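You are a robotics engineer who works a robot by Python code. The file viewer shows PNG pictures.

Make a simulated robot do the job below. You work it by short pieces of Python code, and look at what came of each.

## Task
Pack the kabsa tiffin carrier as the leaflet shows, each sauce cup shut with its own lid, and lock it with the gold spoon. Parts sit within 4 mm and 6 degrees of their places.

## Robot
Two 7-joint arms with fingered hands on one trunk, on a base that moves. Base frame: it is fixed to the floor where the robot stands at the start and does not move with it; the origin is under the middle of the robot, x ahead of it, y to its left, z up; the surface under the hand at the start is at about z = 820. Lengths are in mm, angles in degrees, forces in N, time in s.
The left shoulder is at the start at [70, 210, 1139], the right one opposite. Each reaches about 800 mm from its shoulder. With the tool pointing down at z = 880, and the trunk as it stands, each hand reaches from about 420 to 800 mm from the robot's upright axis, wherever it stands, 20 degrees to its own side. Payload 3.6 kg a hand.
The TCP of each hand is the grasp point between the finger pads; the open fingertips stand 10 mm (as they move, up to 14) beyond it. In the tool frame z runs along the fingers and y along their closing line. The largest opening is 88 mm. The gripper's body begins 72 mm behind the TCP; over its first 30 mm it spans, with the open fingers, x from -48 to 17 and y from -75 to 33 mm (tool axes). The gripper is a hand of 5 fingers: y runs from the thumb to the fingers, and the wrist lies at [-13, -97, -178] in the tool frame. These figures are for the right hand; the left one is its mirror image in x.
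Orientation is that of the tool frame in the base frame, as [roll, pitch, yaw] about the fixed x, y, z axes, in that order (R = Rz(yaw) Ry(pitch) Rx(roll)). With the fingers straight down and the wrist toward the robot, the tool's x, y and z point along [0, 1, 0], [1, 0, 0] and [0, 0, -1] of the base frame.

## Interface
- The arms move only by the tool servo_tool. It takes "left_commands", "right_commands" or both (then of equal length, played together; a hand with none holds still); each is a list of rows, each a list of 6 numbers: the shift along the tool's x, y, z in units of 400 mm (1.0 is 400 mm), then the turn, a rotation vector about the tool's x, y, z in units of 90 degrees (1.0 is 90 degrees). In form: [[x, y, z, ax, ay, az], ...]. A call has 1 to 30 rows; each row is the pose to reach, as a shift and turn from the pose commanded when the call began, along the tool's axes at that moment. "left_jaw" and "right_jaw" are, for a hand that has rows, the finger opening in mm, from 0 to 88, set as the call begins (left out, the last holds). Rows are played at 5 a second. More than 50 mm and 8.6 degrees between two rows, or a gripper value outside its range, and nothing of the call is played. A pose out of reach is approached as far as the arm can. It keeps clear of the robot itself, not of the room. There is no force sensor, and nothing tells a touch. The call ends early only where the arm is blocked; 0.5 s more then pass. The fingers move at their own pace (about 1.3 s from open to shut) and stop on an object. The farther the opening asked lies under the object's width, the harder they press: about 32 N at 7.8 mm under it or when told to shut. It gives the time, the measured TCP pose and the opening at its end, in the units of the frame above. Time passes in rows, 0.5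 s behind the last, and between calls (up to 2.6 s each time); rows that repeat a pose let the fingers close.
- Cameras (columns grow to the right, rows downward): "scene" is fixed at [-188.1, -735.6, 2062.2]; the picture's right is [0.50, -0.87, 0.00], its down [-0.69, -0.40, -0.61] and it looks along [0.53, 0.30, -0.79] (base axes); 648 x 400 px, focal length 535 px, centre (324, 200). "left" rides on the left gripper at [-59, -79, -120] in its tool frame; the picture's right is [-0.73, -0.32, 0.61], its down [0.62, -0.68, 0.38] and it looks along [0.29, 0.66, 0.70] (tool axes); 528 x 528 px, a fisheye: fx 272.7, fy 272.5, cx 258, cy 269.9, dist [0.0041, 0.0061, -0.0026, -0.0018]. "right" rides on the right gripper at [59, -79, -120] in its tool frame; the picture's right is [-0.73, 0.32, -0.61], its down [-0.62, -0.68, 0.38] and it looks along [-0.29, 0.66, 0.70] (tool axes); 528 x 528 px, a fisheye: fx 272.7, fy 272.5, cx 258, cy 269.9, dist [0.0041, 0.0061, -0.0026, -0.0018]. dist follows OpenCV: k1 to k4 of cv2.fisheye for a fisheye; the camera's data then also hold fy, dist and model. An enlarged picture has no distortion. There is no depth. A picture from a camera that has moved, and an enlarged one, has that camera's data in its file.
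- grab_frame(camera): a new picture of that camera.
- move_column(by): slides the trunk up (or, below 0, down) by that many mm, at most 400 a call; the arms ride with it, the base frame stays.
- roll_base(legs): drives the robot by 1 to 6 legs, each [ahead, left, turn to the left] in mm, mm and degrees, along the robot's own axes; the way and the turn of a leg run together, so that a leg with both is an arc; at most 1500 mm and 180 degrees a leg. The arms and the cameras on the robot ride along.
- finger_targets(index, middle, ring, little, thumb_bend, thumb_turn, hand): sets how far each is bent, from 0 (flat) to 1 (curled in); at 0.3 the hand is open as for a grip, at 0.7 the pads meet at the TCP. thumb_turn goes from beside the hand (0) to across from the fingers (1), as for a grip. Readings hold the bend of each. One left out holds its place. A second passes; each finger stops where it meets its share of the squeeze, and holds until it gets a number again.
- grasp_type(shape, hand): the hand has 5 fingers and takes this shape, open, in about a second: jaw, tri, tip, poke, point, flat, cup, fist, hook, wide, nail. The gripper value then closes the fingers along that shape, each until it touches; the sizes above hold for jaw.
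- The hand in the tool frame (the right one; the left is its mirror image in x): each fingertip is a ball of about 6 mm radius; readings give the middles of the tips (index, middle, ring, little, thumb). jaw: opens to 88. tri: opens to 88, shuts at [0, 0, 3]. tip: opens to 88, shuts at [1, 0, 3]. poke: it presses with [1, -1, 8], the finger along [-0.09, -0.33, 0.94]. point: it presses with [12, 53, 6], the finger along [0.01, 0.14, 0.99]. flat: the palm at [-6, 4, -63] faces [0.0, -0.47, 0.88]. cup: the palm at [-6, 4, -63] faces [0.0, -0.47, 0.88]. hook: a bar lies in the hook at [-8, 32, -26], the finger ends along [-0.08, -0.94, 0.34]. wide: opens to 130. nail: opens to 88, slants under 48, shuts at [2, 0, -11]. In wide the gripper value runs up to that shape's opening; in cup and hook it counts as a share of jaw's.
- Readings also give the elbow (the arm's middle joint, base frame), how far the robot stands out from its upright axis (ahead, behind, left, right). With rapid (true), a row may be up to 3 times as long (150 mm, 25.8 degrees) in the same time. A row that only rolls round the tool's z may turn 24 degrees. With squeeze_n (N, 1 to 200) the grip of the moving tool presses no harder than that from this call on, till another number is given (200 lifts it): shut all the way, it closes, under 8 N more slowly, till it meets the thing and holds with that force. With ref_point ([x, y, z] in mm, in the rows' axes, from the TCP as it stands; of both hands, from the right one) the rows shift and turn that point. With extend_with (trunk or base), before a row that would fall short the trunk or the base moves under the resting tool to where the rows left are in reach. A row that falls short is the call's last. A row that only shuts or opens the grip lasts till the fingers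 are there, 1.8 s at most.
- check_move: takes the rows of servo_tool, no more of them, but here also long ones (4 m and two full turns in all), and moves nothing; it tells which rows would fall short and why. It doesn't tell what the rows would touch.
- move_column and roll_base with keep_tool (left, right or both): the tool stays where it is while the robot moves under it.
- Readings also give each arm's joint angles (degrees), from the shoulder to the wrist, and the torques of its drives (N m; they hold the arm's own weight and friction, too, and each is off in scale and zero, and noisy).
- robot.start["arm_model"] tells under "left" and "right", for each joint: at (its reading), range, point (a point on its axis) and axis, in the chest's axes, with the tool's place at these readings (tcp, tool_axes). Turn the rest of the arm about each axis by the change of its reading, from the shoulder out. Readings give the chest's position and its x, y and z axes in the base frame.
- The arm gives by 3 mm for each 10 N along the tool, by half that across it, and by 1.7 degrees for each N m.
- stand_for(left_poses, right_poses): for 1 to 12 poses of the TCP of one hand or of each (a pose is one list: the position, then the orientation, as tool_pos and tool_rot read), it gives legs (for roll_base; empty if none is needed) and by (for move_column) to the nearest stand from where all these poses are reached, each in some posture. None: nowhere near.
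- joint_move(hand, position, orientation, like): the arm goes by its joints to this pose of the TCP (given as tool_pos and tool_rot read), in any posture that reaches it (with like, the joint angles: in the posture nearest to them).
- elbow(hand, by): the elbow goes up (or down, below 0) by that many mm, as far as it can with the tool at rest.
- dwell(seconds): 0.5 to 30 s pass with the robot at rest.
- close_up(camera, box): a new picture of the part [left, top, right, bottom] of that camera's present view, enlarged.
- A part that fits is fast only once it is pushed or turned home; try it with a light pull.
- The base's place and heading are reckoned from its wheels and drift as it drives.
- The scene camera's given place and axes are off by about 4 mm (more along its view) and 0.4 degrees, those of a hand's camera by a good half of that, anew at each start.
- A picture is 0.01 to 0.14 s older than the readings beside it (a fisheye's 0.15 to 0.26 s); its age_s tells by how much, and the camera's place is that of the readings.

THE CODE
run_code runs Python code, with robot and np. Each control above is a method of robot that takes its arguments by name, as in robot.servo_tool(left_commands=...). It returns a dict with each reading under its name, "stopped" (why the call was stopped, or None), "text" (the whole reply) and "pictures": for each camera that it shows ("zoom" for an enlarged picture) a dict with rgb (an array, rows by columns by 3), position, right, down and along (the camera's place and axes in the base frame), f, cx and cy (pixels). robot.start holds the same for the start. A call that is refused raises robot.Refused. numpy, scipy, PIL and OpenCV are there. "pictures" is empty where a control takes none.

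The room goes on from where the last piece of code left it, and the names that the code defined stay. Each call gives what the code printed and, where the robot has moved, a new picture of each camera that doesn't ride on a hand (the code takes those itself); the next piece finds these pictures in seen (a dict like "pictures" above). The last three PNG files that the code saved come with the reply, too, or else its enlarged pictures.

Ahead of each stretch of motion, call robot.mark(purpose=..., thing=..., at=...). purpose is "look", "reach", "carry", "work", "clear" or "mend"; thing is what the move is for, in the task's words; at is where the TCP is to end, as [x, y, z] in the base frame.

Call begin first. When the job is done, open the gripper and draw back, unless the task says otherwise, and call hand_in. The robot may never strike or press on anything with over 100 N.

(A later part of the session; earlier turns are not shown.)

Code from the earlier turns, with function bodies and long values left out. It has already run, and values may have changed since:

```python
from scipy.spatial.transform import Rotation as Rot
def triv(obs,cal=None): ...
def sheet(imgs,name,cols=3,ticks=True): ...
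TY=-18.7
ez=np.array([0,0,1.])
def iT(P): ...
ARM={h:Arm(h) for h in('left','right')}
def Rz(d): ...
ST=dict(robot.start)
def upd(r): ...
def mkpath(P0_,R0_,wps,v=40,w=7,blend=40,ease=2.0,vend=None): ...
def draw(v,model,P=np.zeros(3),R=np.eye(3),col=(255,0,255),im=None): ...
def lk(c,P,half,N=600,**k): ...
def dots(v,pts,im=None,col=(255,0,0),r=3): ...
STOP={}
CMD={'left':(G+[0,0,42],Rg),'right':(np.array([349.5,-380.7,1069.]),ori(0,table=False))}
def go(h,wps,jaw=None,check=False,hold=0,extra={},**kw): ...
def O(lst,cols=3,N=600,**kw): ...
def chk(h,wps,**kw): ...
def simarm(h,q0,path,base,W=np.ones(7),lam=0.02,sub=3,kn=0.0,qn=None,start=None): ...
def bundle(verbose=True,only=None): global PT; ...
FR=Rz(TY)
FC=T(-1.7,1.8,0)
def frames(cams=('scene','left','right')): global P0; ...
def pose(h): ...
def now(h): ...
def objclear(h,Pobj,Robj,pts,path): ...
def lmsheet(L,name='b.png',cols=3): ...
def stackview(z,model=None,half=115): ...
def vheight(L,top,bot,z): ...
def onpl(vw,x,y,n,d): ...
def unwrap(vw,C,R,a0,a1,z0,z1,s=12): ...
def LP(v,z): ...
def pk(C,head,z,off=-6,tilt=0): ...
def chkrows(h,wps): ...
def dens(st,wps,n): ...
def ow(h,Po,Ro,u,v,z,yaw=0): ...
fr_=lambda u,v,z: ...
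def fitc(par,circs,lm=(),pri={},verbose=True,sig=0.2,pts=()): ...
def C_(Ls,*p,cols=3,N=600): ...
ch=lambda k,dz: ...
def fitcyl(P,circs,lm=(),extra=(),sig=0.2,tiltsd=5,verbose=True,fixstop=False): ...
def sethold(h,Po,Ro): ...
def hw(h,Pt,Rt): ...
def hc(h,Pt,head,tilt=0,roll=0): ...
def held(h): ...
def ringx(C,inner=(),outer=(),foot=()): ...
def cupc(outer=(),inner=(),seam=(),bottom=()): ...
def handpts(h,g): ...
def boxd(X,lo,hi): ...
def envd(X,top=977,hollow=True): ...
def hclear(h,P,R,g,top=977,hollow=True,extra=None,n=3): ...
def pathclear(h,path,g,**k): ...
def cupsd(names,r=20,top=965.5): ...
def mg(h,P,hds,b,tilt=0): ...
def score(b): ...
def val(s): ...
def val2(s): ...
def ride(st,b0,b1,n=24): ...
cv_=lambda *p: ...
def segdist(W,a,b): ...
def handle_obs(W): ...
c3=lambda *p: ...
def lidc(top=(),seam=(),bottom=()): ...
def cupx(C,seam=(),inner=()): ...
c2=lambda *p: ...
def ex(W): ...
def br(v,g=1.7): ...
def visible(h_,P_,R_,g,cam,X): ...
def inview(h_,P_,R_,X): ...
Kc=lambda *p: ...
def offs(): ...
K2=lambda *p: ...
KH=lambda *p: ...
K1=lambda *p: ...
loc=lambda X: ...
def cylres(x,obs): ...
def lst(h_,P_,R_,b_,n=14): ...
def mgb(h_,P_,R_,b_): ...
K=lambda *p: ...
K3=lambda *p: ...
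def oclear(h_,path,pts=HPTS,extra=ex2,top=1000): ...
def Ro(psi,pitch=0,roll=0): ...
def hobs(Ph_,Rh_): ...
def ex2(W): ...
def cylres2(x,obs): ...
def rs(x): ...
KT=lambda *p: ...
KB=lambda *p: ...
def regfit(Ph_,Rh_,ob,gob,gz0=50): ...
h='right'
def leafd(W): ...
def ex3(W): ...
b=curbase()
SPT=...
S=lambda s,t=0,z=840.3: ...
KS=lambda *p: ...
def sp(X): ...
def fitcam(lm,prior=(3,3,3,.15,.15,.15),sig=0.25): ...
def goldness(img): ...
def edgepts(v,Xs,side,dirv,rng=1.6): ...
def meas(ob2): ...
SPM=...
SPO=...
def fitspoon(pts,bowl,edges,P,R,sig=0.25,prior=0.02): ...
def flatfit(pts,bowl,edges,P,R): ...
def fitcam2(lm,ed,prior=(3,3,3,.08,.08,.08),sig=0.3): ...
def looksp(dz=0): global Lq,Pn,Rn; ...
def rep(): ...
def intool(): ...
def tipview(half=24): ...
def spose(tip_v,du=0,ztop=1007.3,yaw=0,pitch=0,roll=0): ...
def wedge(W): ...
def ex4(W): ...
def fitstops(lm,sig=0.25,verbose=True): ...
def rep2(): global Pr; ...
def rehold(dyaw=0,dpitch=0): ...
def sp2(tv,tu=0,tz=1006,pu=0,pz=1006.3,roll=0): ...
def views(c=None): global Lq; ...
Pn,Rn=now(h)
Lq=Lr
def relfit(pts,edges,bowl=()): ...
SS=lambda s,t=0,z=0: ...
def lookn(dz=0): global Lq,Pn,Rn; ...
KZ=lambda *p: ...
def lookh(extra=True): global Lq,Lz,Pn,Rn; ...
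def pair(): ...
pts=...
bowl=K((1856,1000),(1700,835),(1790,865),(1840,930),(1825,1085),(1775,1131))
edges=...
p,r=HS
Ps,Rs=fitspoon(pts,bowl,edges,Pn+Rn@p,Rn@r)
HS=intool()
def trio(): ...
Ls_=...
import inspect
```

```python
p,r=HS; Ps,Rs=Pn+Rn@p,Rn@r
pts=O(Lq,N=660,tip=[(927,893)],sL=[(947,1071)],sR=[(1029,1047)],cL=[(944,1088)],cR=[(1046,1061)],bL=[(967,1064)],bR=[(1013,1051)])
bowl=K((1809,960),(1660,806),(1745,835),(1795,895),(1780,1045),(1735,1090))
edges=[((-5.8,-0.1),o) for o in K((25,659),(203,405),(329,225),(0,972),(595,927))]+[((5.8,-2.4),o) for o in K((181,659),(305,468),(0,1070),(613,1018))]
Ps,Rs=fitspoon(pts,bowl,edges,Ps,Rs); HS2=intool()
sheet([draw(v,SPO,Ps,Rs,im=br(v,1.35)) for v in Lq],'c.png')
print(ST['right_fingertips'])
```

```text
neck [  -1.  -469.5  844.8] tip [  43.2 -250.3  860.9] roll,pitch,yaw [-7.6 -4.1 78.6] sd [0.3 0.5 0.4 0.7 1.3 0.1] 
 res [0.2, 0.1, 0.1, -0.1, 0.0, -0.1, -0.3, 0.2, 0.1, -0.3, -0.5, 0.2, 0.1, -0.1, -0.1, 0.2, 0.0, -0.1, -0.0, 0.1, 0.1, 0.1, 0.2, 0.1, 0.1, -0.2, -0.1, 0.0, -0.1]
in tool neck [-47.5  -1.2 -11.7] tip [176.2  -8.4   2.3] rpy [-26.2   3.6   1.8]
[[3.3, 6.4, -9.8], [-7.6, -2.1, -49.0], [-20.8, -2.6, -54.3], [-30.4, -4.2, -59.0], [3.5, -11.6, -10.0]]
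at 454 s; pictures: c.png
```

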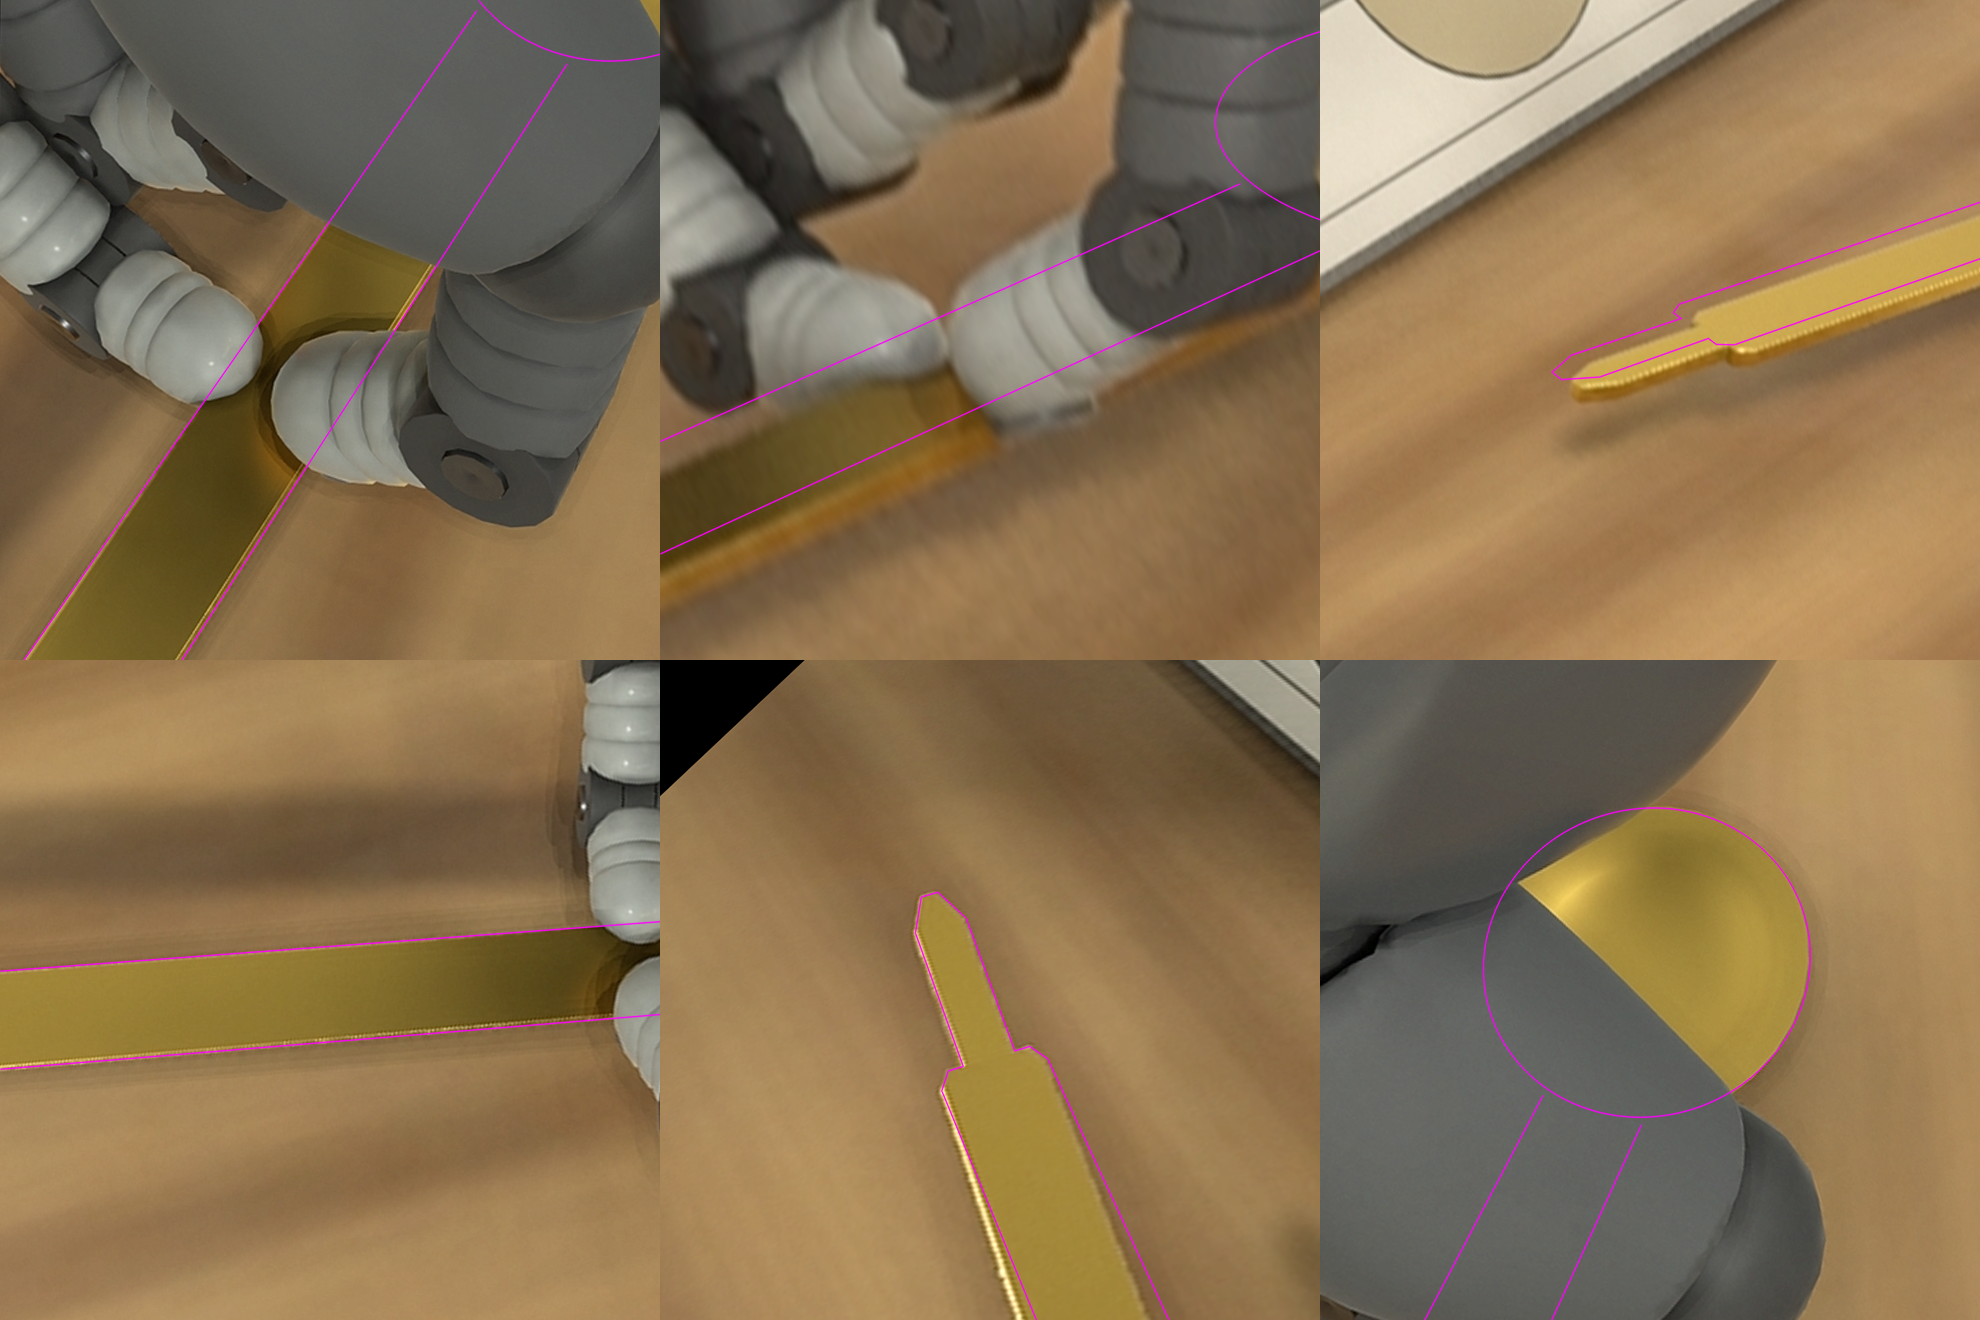

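```python
HS=HS2; sethold(h,Ps,Rs); SPIN=50.5
def sp3(tv,tu=0,tz=1006,pu=0,pz=1006.3,roll=0):
    tip=fr_(tu,tv,tz); L=224.2-SPIN; dv=np.sqrt(L*L-(tz-pz)**2-(tu-pu)**2); c=fr_(pu,tv-dv,pz); x=(tip-c)/L; y=np.cross(ez,x); y/=np.linalg.norm(y)
    R=np.c_[x,y,np.cross(x,y)]@Rot.from_euler('x',roll,degrees=True).as_matrix(); return c-R@[SPIN,0,-1.25],R
A1=hw(h,*sp3(-165,tu=12,tz=988,pu=2,pz=980,roll=-3)); A2=hw(h,*sp3(-113,tz=1006.5,pz=1005.5,roll=-1)); A3=hw(h,*sp3(65,tz=1006,roll=0))
for a in (A1,A2,A3): print(iT(a[0]).round(1),mgb(h,a[0],a[1],b))
kw=dict(v=16,w=3,blend=45,ease=3)
print(chk(h,[A1,A2],**kw)); print(chk(h,[A1,A2,A3],v=30))
path=mkpath(*CMD[h],[A1,A2],**kw); print(len(path))
print(oclear(h,path,pts=SPT,extra=ex4,top=1003))
for q,e,el in simarm(h,ST['right_joints'] if 'right_joints' in ST else ST[[k for k in ST if 'right' in k and 'joint' in k][0]],mkpath(*CMD[h],[A1,A2,A3],v=40),b,start=CMD[h])[::2]: print(q.round(0),round(e,1))
print(ARM[h].rng.T)
```

```text
in tool [-49.5  -0.8 -13.3] axis [ 0.  -0.4 -0.9]
[  -1.7 -336.2  971.1] 25
[  -4.  -285.2  996.7] 23
[  -4.2 -107.3  997.5] 24
every row is in reach
every row is in reach
17
[('rest', (9.8, 0)), ('plate', (12.1, 16)), ('ears', (13.6, 16)), ('table', (14.4, 0)), ('wpost', (19.6, 16))]
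[  65.   60. -121.   94.   35.  -38.  118.] 0.0
[  74.   61. -122.  103.   45.  -46.  109.] 0.0
[  84.   59. -120.  109.   57.  -55.  101.] 0.0
[  86.   48. -117.  104.   67.  -61.   98.] 0.0
[  85.   34. -113.   93.   72.  -63.   99.] 0.0
[  83.   22. -111.   79.   76.  -64.   97.] 0.0
[[ -66.  -23. -147.    2. -164.  -81. -172.]
 [ 170.  147.  147.  144.  164.   81.  172.]]
at 454 s; pictures: scene
```

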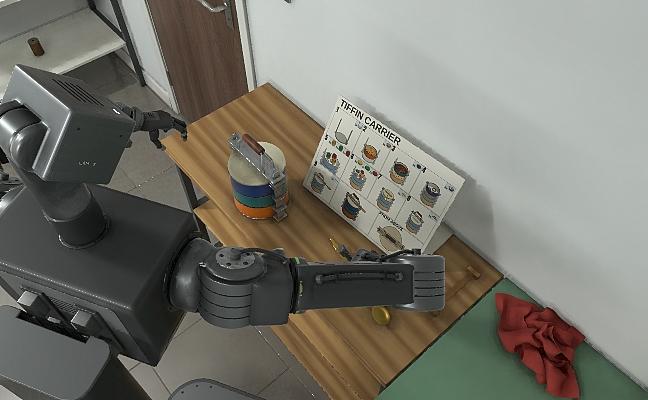

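```python
robot.mark(purpose='carry',thing='gold spoon',at=A2[0].tolist())
r=go(h,[A1,A2],**kw)
frames(); Pn,Rn=now(h); print(ST['right_fingertips'])
Pt=fr_(0,-103,1007); p_,r_=HS; SH=lambda s,t=0,z=0:Pn+Rn@(p_+r_@np.array([s,t,z],float))
Lq=[lk('left',Pt,32,660),lk('right',Pt,30,660),lk('scene',Pt,36,660),lk('left',SH(20),55,660),lk('right',SH(43,0,2),32,660),lk('right',SH(-20),40,660)]
sheet([br(v,1.3) for v in Lq],'c.png')
```

```text
right T [  -3.5 -285.8  999.5] rot [-154.6, -2.6, 68.2] gap 0.4 q [87.5, 51.6, -117.3, 107.6, 65.2, -61.1, 98.5] t 458.0 stopped None
  meas-cmd [ 0.6 -0.6  2.8] [-0.29, -0.19, -0.06]
now [  -3.2 -286.5 1000.8] now-cmd [ 0.8 -1.3  4.1] [-0.26, -0.21, -0.31]
[[3.3, 6.4, -9.8], [-7.6, -2.1, -49.0], [-20.8, -2.6, -54.3], [-30.4, -4.2, -59.0], [3.5, -11.6, -10.0]]
at 458 s; pictures: scene, c.png
```

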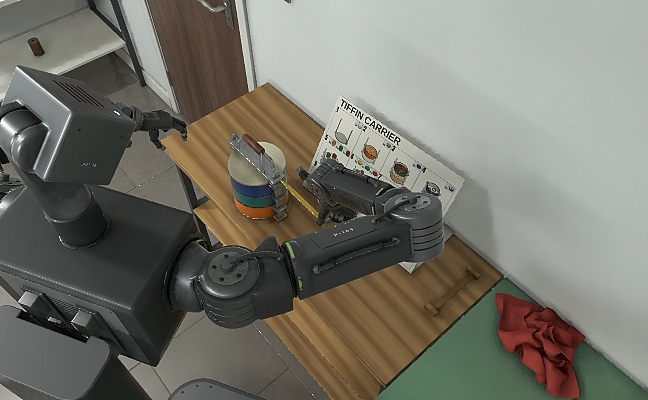

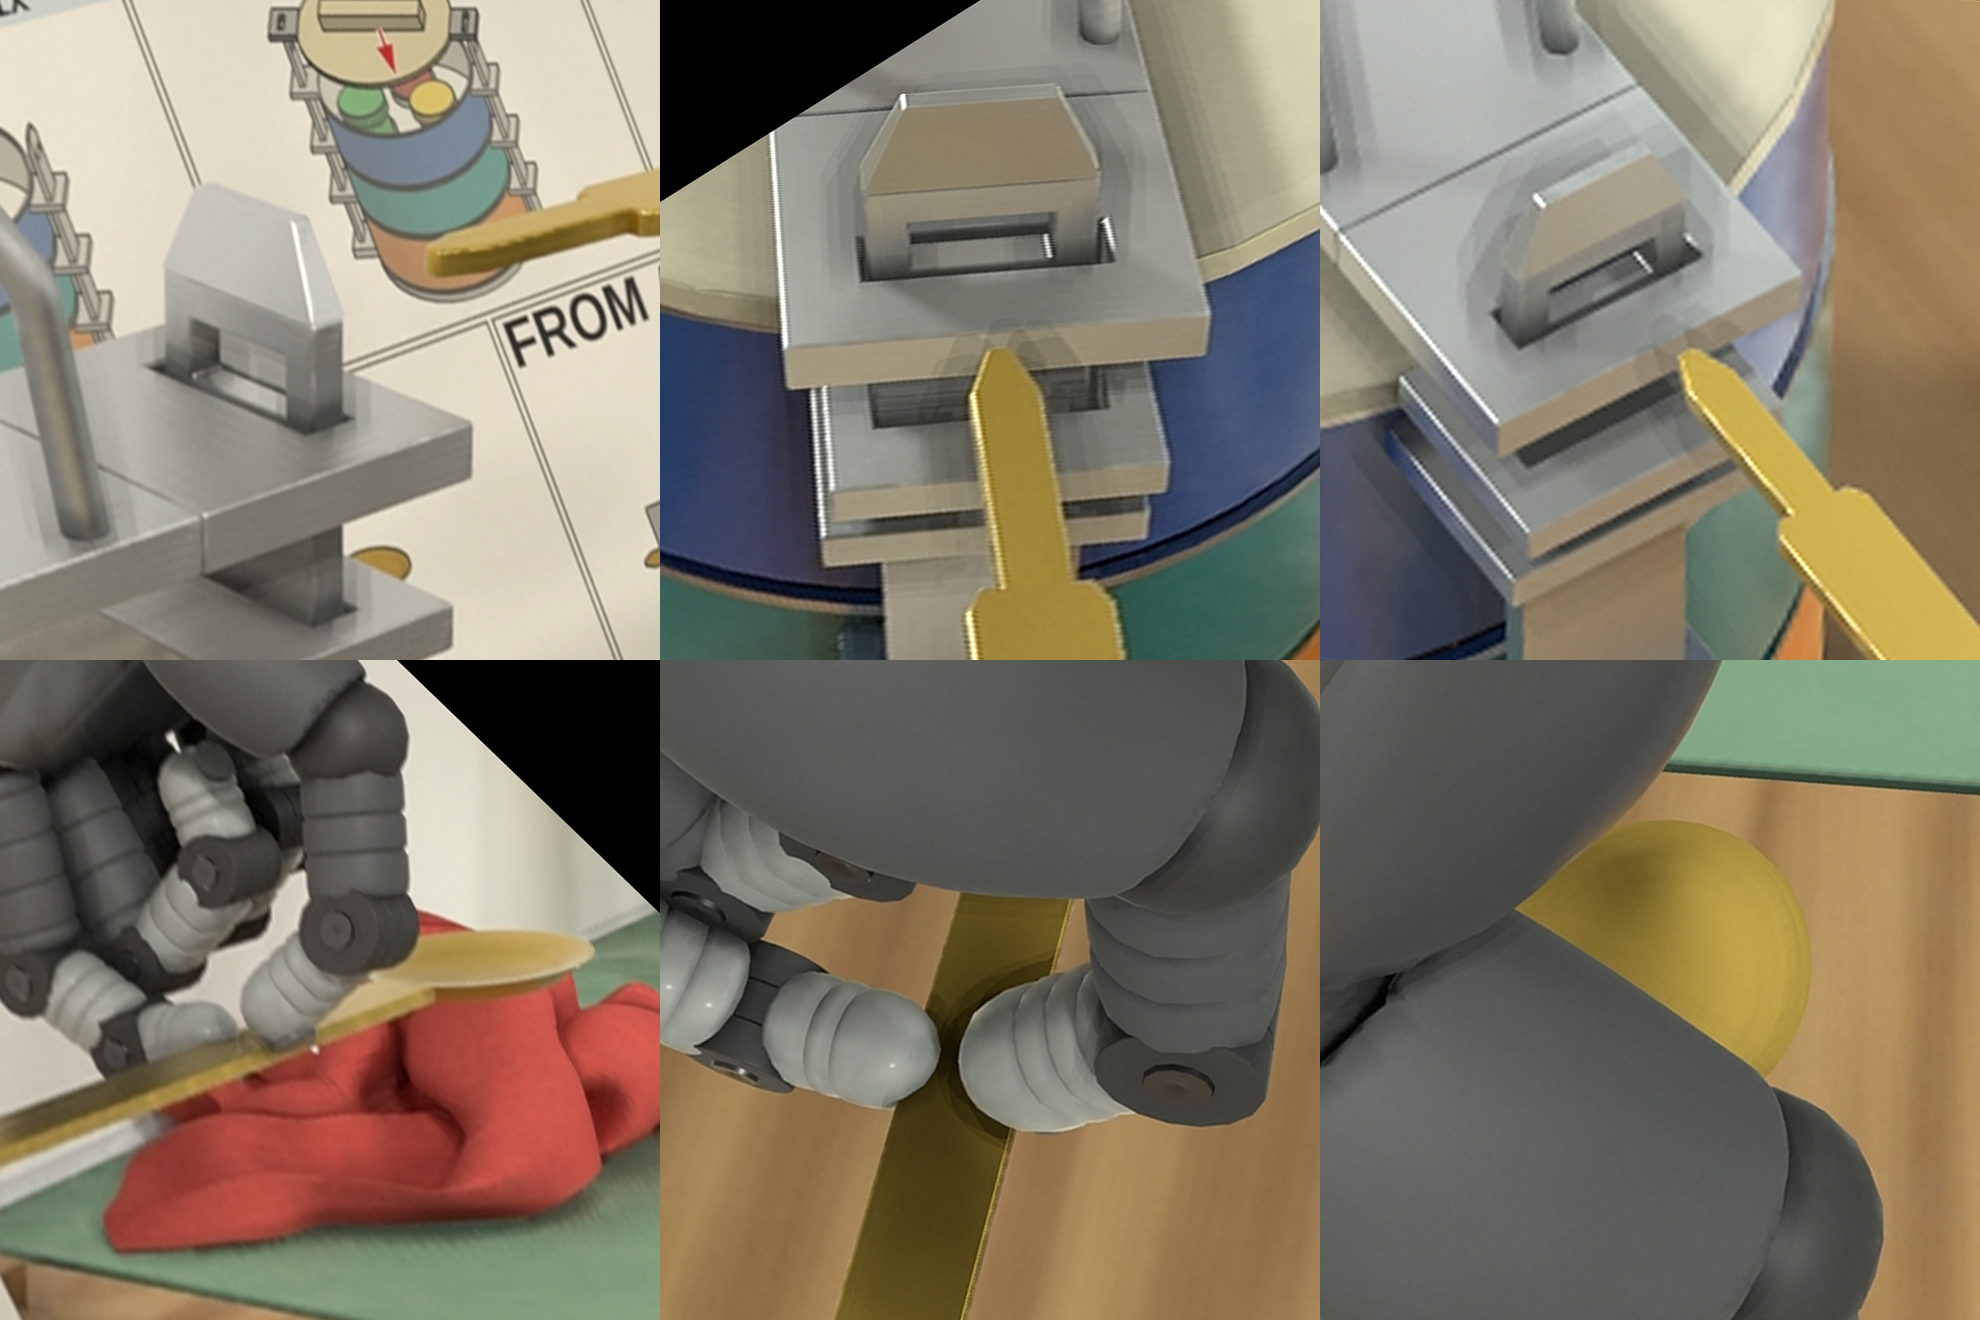

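```python
lm=O(Lq,N=660,wt_fi=[(196,186),(1060,86),(1645,147)],wt_ni=[(294,220),(901,93),(1535,195)],wt_no=[(306,216),(903,101),(1541,204)],wt_fo=[(1062,94),(1651,154)],wb_fi=[(164,272)],wb_ni=[(314,331)],wb_no=[(342,322),(862,196),(1516,284)],wb_fo=[(1099,180),(1687,203)],hwn=[(471,422),(786,347),(1499,428)],hwf=[(1209,316),(1801,273)],e_fi_t=[(189,315)],e_ni_t=[(286,355)],e_no_t=[(908,223),(1547,291)],e_fo_t=[(1057,213),(1656,238)],s_wno=[(862,281)],s_wfo=[(1116,261)])
fitstops(lm)
pts=O(Lq,N=660,tip=[(431,249),(999,349),(1688,351)],sL=[(975,591),(1782,520)],sR=[(1106,582),(1853,487)],bL=[(1001,590),(1788,514)],bR=[(1072,582),(1836,490)])
bowl=K((1810,965),(1680,820),(1765,853),(1790,1047),(1600,843))
edges=[((-5.8,-0.1),o) for o in K((838,1319),(897,1107),(957,896))]+[((5.8,-2.4),o) for o in K((969,1319),(1015,1135),(1073,902))]
Ps,Rs=fitspoon(pts,bowl,edges,Pn+Rn@HS[0],Rn@HS[1]); HS2=intool()
def rep3():
    f=lambda X:(FR.T@(X-FC)).round(1).tolist()
    print('tip',f(Ps+Rs@[224.2,0,-1.25]),'shoulder',f(Ps+Rs@[199.5,0,-1.25]),'pinch',f(Ps+Rs@[SPIN,0,-1.25]),'rpy',Rot.from_matrix(Rz(-TY-90)@Rs).as_euler('xyz',degrees=True).round(2))
rep3(); print(triv([o for m,o in pts if m=='tip']), FR.T@(triv([o for m,o in pts if m=='tip'])[0]-FC))
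sheet([dots(v,list(PT[k] for k,_ in lm),im=draw(v,SPO,Ps,Rs,im=br(v,1.35))) for v in Lq],'c.png')
```

```text
[('left', [-0.32, 0.31, 0.9, -0.03, -0.01, -0.0]), ('right', [-0.52, 1.05, 2.17, 0.02, 0.05, -0.03]), ('scene', [0.02, -0.16, 0.13, 0.0, 0.0, -0.0])] 
 res [0.1, 0.2, -0.5, -0.2, -0.6, -0.2, -0.3, 0.3, 0.2, 0.1, -0.0, 0.2, 0.1, 0.3, 0.2, 0.7, 0.4, 0.5, -0.4, 0.3, -0.1, 0.3, 0.0, -0.4, -0.2, -0.4, 0.0, -0.5, 0.3, -0.3, 0.4, -0.3, -0.1, -0.5, -0.3, -0.4, 0.2, 0.1, -0.3, 0.0, -0.3, -0.2, 0.5, -0.1, 0.2, 0.2, 0.1, 0.3, -0.1, 0.2, 0.1, -0.0, 0.3, -0.0, -0.1, -0.2, -0.1, -0.0, 0.2, 0.0, -0.0, 0.2]
neck [  -2.2 -335.2 1006.3] tip [  -2.6 -111.  1012.9] roll,pitch,yaw [ 3.5 -1.7 90.1] sd [0.1 0.1 0.2 0.4 1.2 0.1] 
 res [-0.8, -0.1, -0.1, -0.9, 0.5, 0.9, 0.2, -1.0, 0.3, 0.8, -1.0, -0.8, 0.1, 0.9, -0.2, -1.0, 1.0, 0.8, 0.0, -0.7, 0.6, 1.2, -0.3, 0.4, 0.2, 0.3, -0.5, 0.5, 0.1, -0.2, -0.0, -0.2, -0.4]
in tool neck [-48.2   0.2  -8.7] tip [175.5 -10.6   0.6] rpy [-21.7   2.4   2.8]
tip [-1.0, -112.8, 1011.6] shoulder [-0.9, -137.5, 1010.9] pinch [-0.7, -286.4, 1006.5] rpy [ 3.5 -1.7  0.1]
(array([ 501.2, -200.1, 1013. ]), [0.55, 0.81, 1.14]) [  -1.1 -113.1 1013. ]
at 458 s; pictures: c.png
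```

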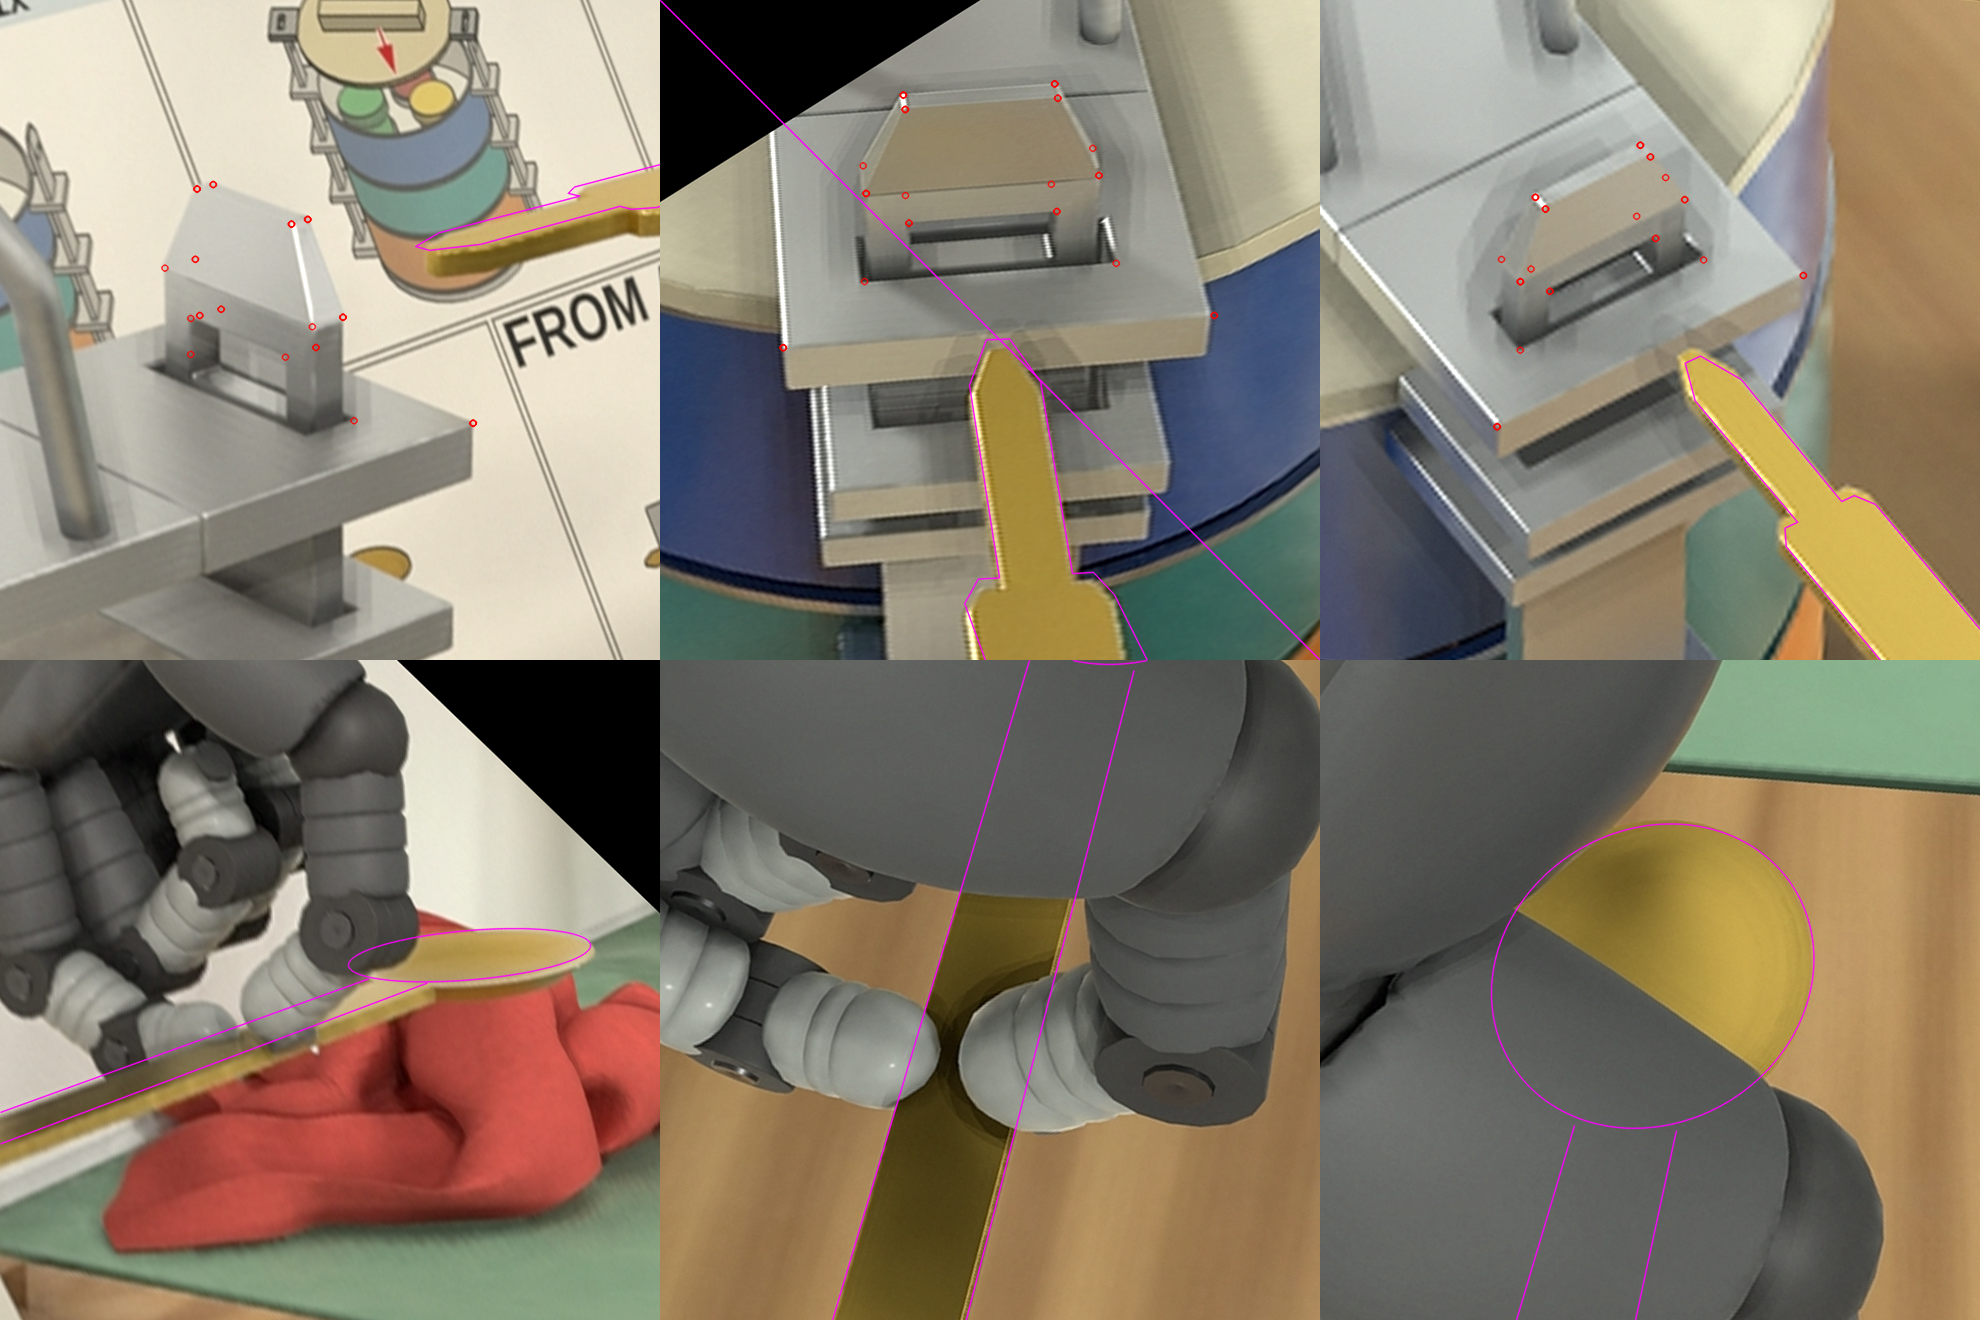

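```python
frames(); Pn,Rn=now(h); print(ST['right_fingertips'])
Pt=fr_(0,-103,1007)
Lq=[lk('left',Pt,32,660),lk('right',Pt,30,660),lk('scene',Pt,36,660),lk('left',SH(20),55,660),lk('right',SH(43,0,2),32,660),lk('right',SH(-20),40,660)]
sheet([br(v,1.3) for v in Lq],'c.png'); print([ (v.pos0.round(1)) for v in Lq[:3]], list(STOP.keys())[-6:])
```

```text
now [  -3.2 -286.5 1000.8] now-cmd [ 0.8 -1.3  4.1] [-0.26, -0.21, -0.31]
[[3.3, 6.4, -9.8], [-7.6, -2.1, -49.0], [-20.8, -2.6, -54.3], [-30.4, -4.2, -59.0], [3.5, -11.6, -10.0]]
[array([ 335.8,  107.9, 1135.9]), array([ 445.9, -309.9, 1145.6]), array([-188.1, -735.6, 2062.2])] [('right', np.float64(558.3), np.float64(-608.5), np.float64(957.6)), ('left', np.float64(335.9), np.float64(108.3), np.float64(1135.2)), ('right', np.float64(376.5), np.float64(-321.3), np.float64(1133.1)), ('scene', np.float64(-188.1), np.float64(-735.6), np.float64(2062.2)), ('left', np.float64(335.8), np.float64(107.9), np.float64(1135.9)), ('right', np.float64(445.9), np.float64(-309.9), np.float64(1145.6))]
at 458 s; pictures: c.png
```

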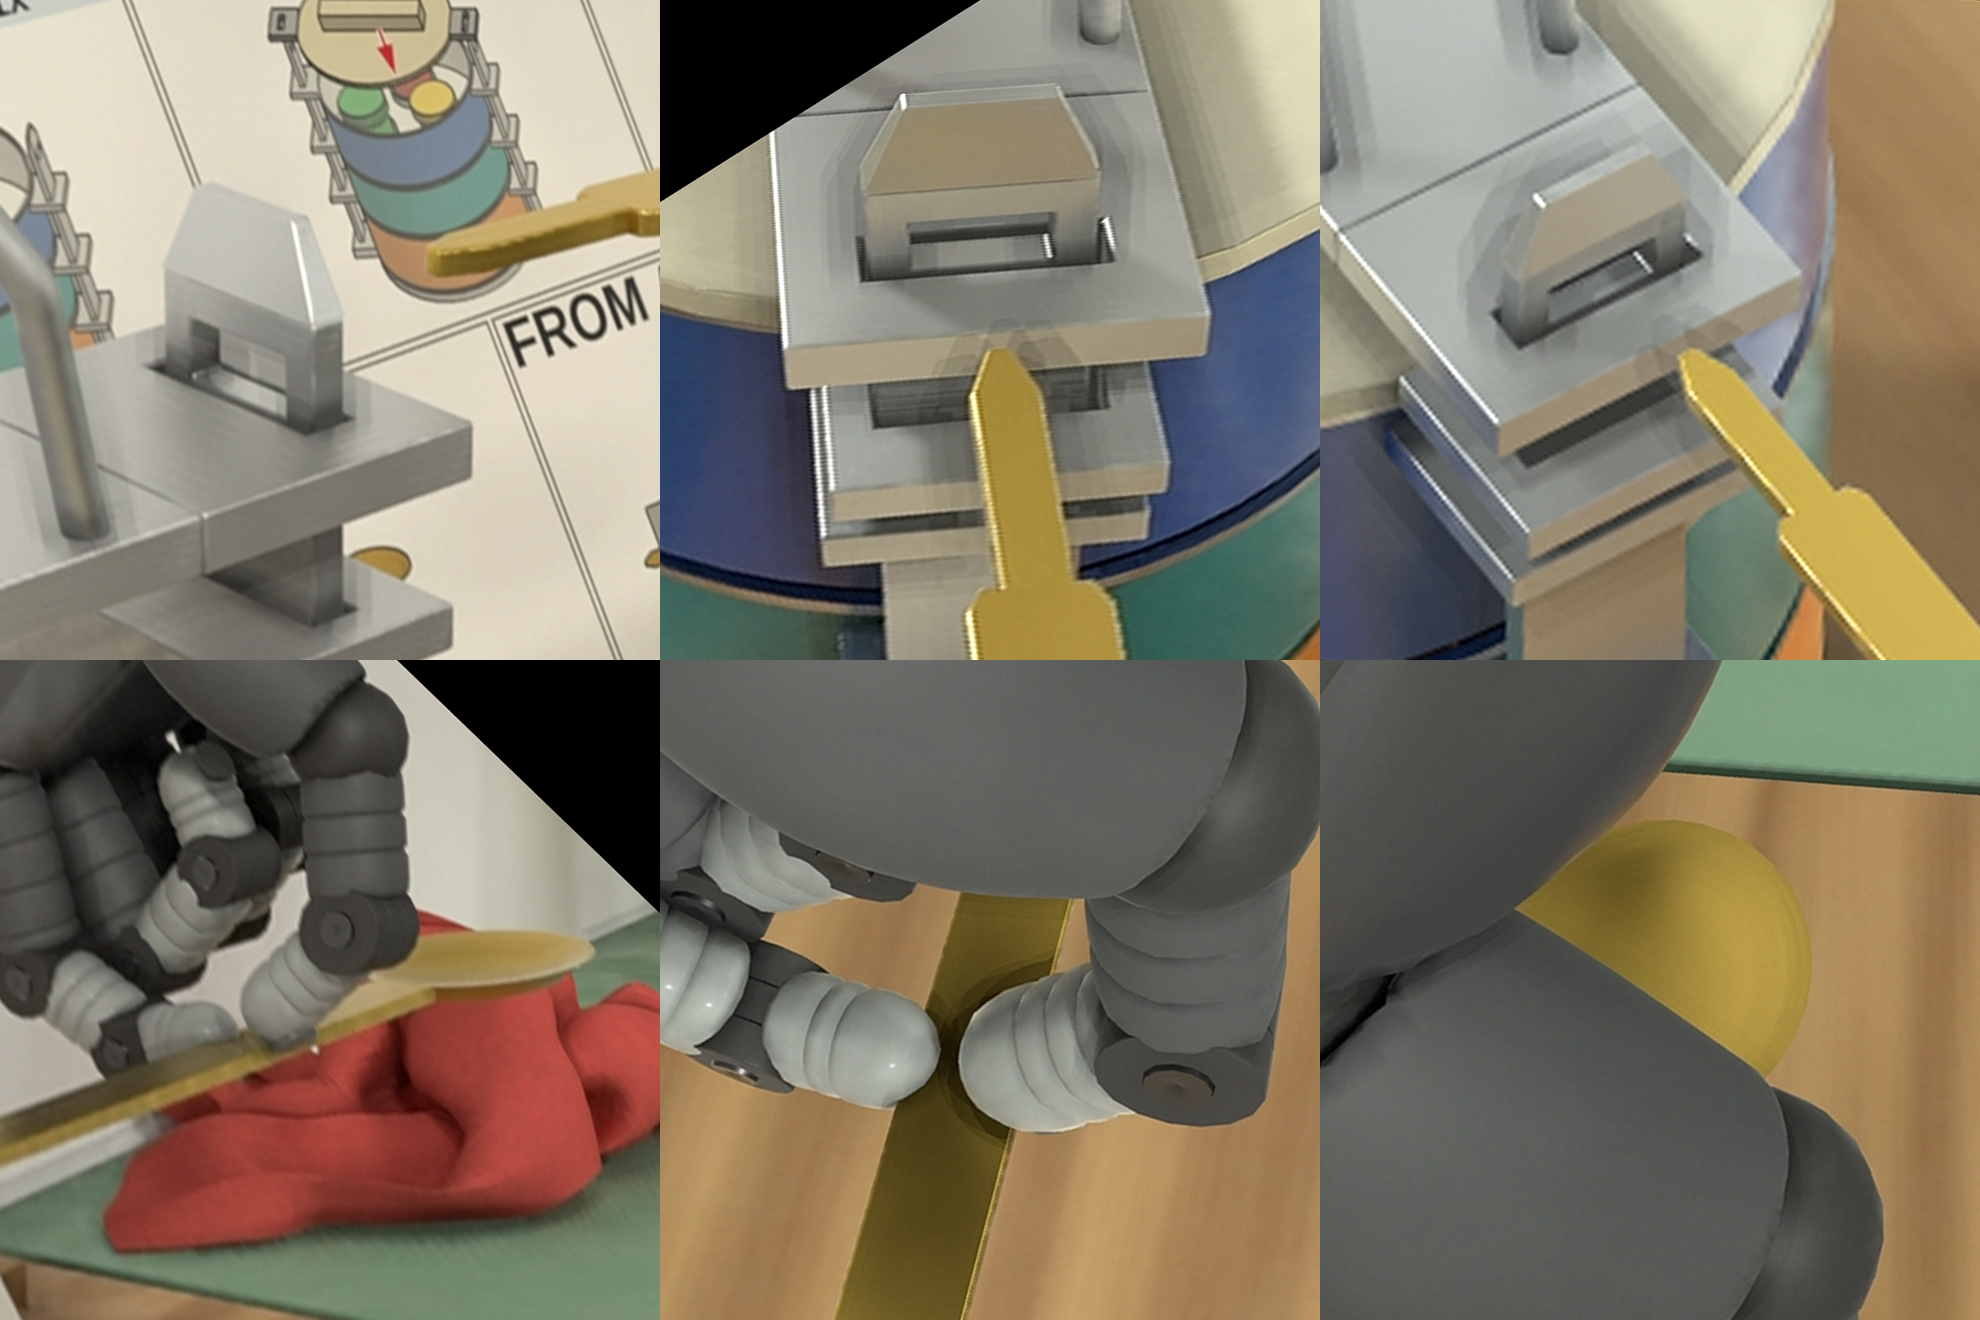

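```python
Ps,Rs=sp3(-113.4,tu=-1.0,tz=1011.3,pu=-0.7,pz=1005.6,roll=2.5); sethold(h,Ps,Rs)
B1=hw(h,*sp3(-106,tu=-0.2,tz=1007.2,pu=-0.2,pz=1006,roll=2)); B2=hw(h,*sp3(-98,tu=0,tz=1006.3,pu=0,pz=1006.1,roll=2))
robot.mark(purpose='work',thing='gold spoon into the wide post',at=B2[0].tolist())
r=go(h,[B1,B2],v=4,w=0.7,blend=4,ease=1.5)
def v6(Pt,half=26):
    global Lq,Pn,Rn
    frames(); Pn,Rn=now(h); print(ST['right_fingertips'])
    Lq=[lk('left',Pt,half,660),lk('right',Pt,half,660),lk('scene',Pt,half+4,660),lk('left',SH(20),55,660),lk('right',SH(43,0,2),32,660),lk('right',SH(-20),40,660)]
    sheet([br(v,1.3) for v in Lq],'c.png')
v6(fr_(0,-100,1008))
```

```text
in tool [-49.9  -0.7 -11.9] axis [ 0.  -0.4 -0.9]
right T [  -2.2 -269.9  998.8] rot [-155.1, -0.7, 68.2] gap 0.4 q [87.1, 47.5, -116.7, 105.1, 66.1, -63.5, 99.7] t 459.5 stopped None
  meas-cmd [1.1 0.2 1.7] [-0.4, -0.09, 0.04]
now [  -3.5 -269.   997.2] now-cmd [-0.2  1.2  0. ] [-0.33, -0.02, -0.27]
[[3.3, 6.4, -9.8], [-7.6, -2.1, -49.0], [-20.8, -2.6, -54.3], [-30.4, -4.2, -59.0], [3.5, -11.6, -10.0]]
at 459 s; pictures: scene, c.png
```

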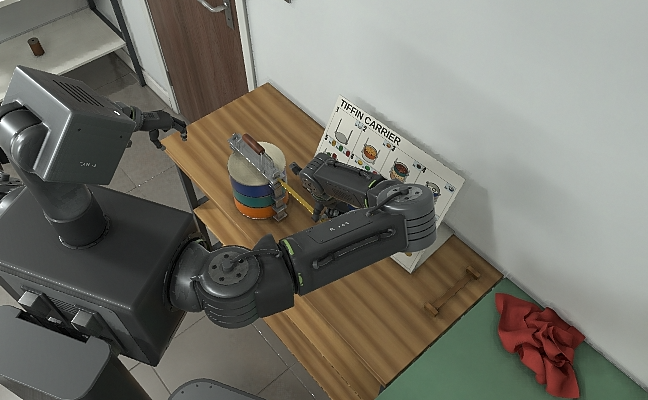

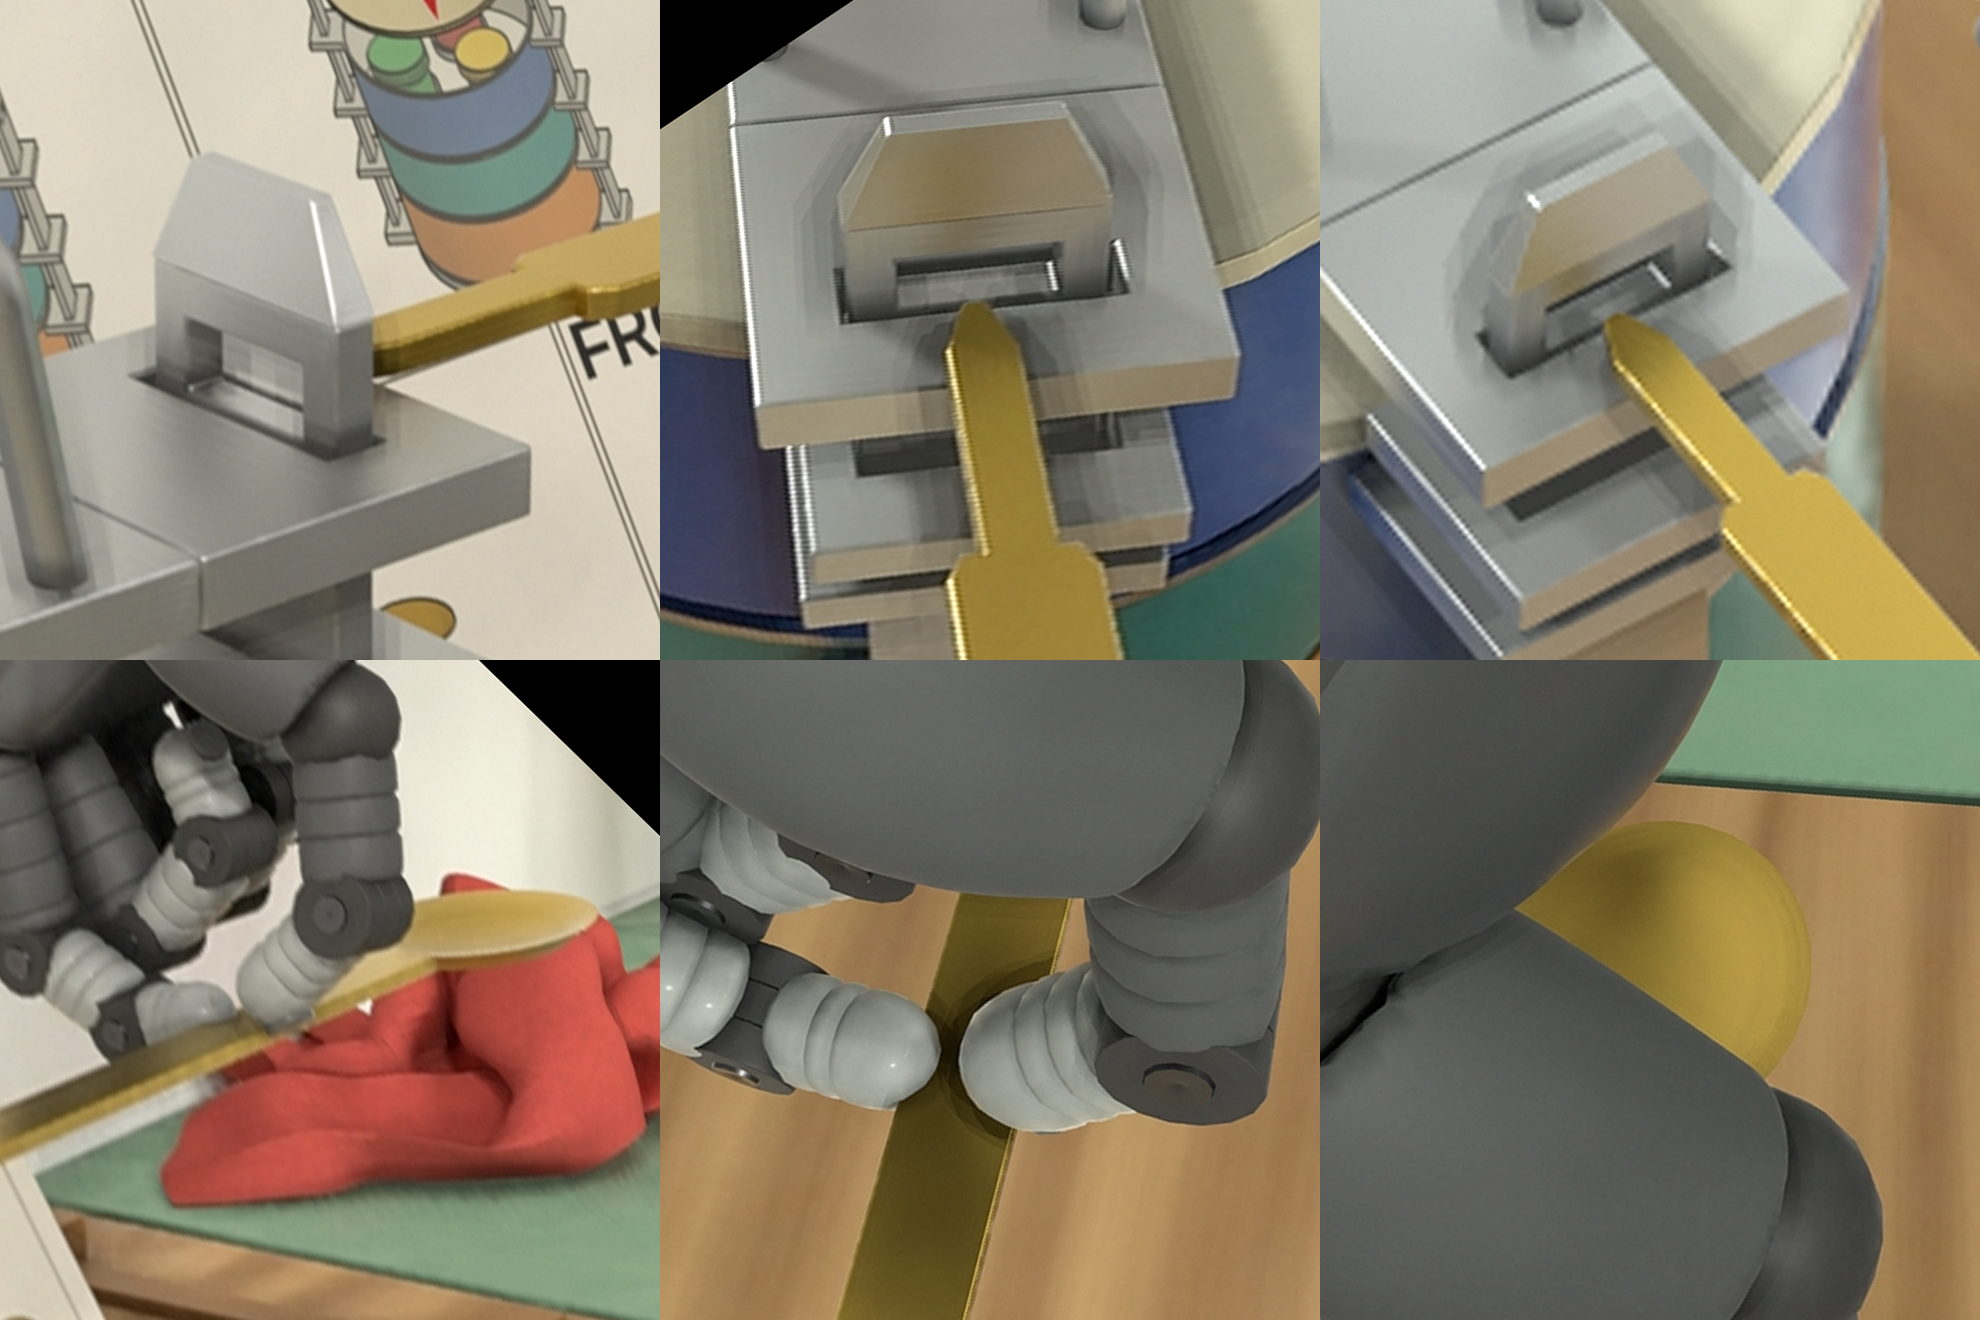

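```python
lm=O(Lq,N=660,wt_fi=[(191,157),(1065,102),(1657,135)],wt_ni=[(313,201),(884,118),(1526,193)],wt_no=[(329,196),(887,135),(1536,208)],wt_fo=[(1068,118),(1668,149)],wb_fi=[(155,259)],wb_ni=[(336,331)],wb_no=[(372,320),(843,229),(1514,299)],wb_fo=[(1111,207),(1710,202)],hwn=[(530,445),(757,406),(1486,474)],hwf=[(1240,355),(1848,292)],e_fi_t=[(186,314)],e_ni_t=[(303,363)],e_no_t=[(895,260),(1545,311)],e_fo_t=[(1062,243),(1674,246)],s_wno=[(841,324)],s_wfo=[(1130,292)])
fitstops(lm)
pts=O(Lq,N=660,tip=[(976,304),(1615,316)],sL=[(960,558),(1725,509)],sR=[(1088,546),(1808,473),(516,261)],bL=[(988,555),(1734,502)],bR=[(1058,547),(1788,477)])
bowl=K((1810,965),(1680,820),(1765,853),(1790,1047),(1600,843))
edges=[((-5.8,-0.1),o) for o in K((838,1319),(897,1107),(957,896),(659,213))]+[((5.8,-2.4),o) for o in K((969,1319),(1015,1135),(1073,902),(659,301),(0,1157),(435,972))]+[((2.85,-2.4),o) for o in K((400,369),(570,313))]
Ps,Rs=fitspoon(pts,bowl,edges,*held(h)); rep3()
sheet([dots(v,list(PT[k] for k,_ in lm),im=draw(v,SPO,Ps,Rs,im=br(v,1.35))) for v in Lq],'c.png')
```

```text
[('left', [-0.33, 0.43, 0.69, -0.03, -0.01, 0.0]), ('right', [1.15, 1.03, -0.03, 0.01, 0.04, -0.01]), ('scene', [0.12, -0.07, 0.04, 0.0, 0.0, 0.0])] 
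 res [0.2, 0.2, -0.4, -0.1, -0.2, -0.0, -0.3, 0.1, 0.1, 0.0, 0.3, 0.4, 0.0, 0.0, 0.1, 0.1, 0.5, 0.3, -0.3, 0.0, -0.1, -0.0, -0.0, -0.2, -0.1, -0.2, 0.0, -0.3, 0.1, 0.0, -0.3, -0.1, 0.0, -0.4, -0.2, -0.2, 0.1, 0.1, -0.3, 0.1, -0.3, -0.2, 0.4, 0.1, 0.2, -0.1, 0.0, 0.3, -0.1, 0.1, -0.1, -0.0, 0.1, -0.1, 0.1, -0.1, -0.1, 0.0, 0.2, 0.0, 0.0, 0.3]
neck [  -2.3 -319.1 1006.8] tip [  -2.7  -94.9 1007.1] roll,pitch,yaw [ 4.  -0.1 90.1] sd [0.1 0.1 0.2 0.3 0.9 0.1] 
 res [-0.3, -0.6, 0.4, 0.2, -0.1, -0.6, 0.2, 0.4, -0.6, -0.4, 0.2, 0.2, -0.6, 0.4, -0.5, -0.5, 0.8, 0.4, -0.0, -0.3, 0.7, 0.5, -0.2, 0.2, -0.0, 0.7, -0.7, 0.3, 0.0, -0.1, -0.1, -0.2, -0.2, -0.3, 0.2, -0.7, -0.3, 0.2, 0.1]
tip [-1.1, -96.7, 1005.9] shoulder [-1.0, -121.4, 1005.8] pinch [-0.7, -270.4, 1005.6] rpy [ 4.  -0.1  0.1]
at 459 s; pictures: c.png
```

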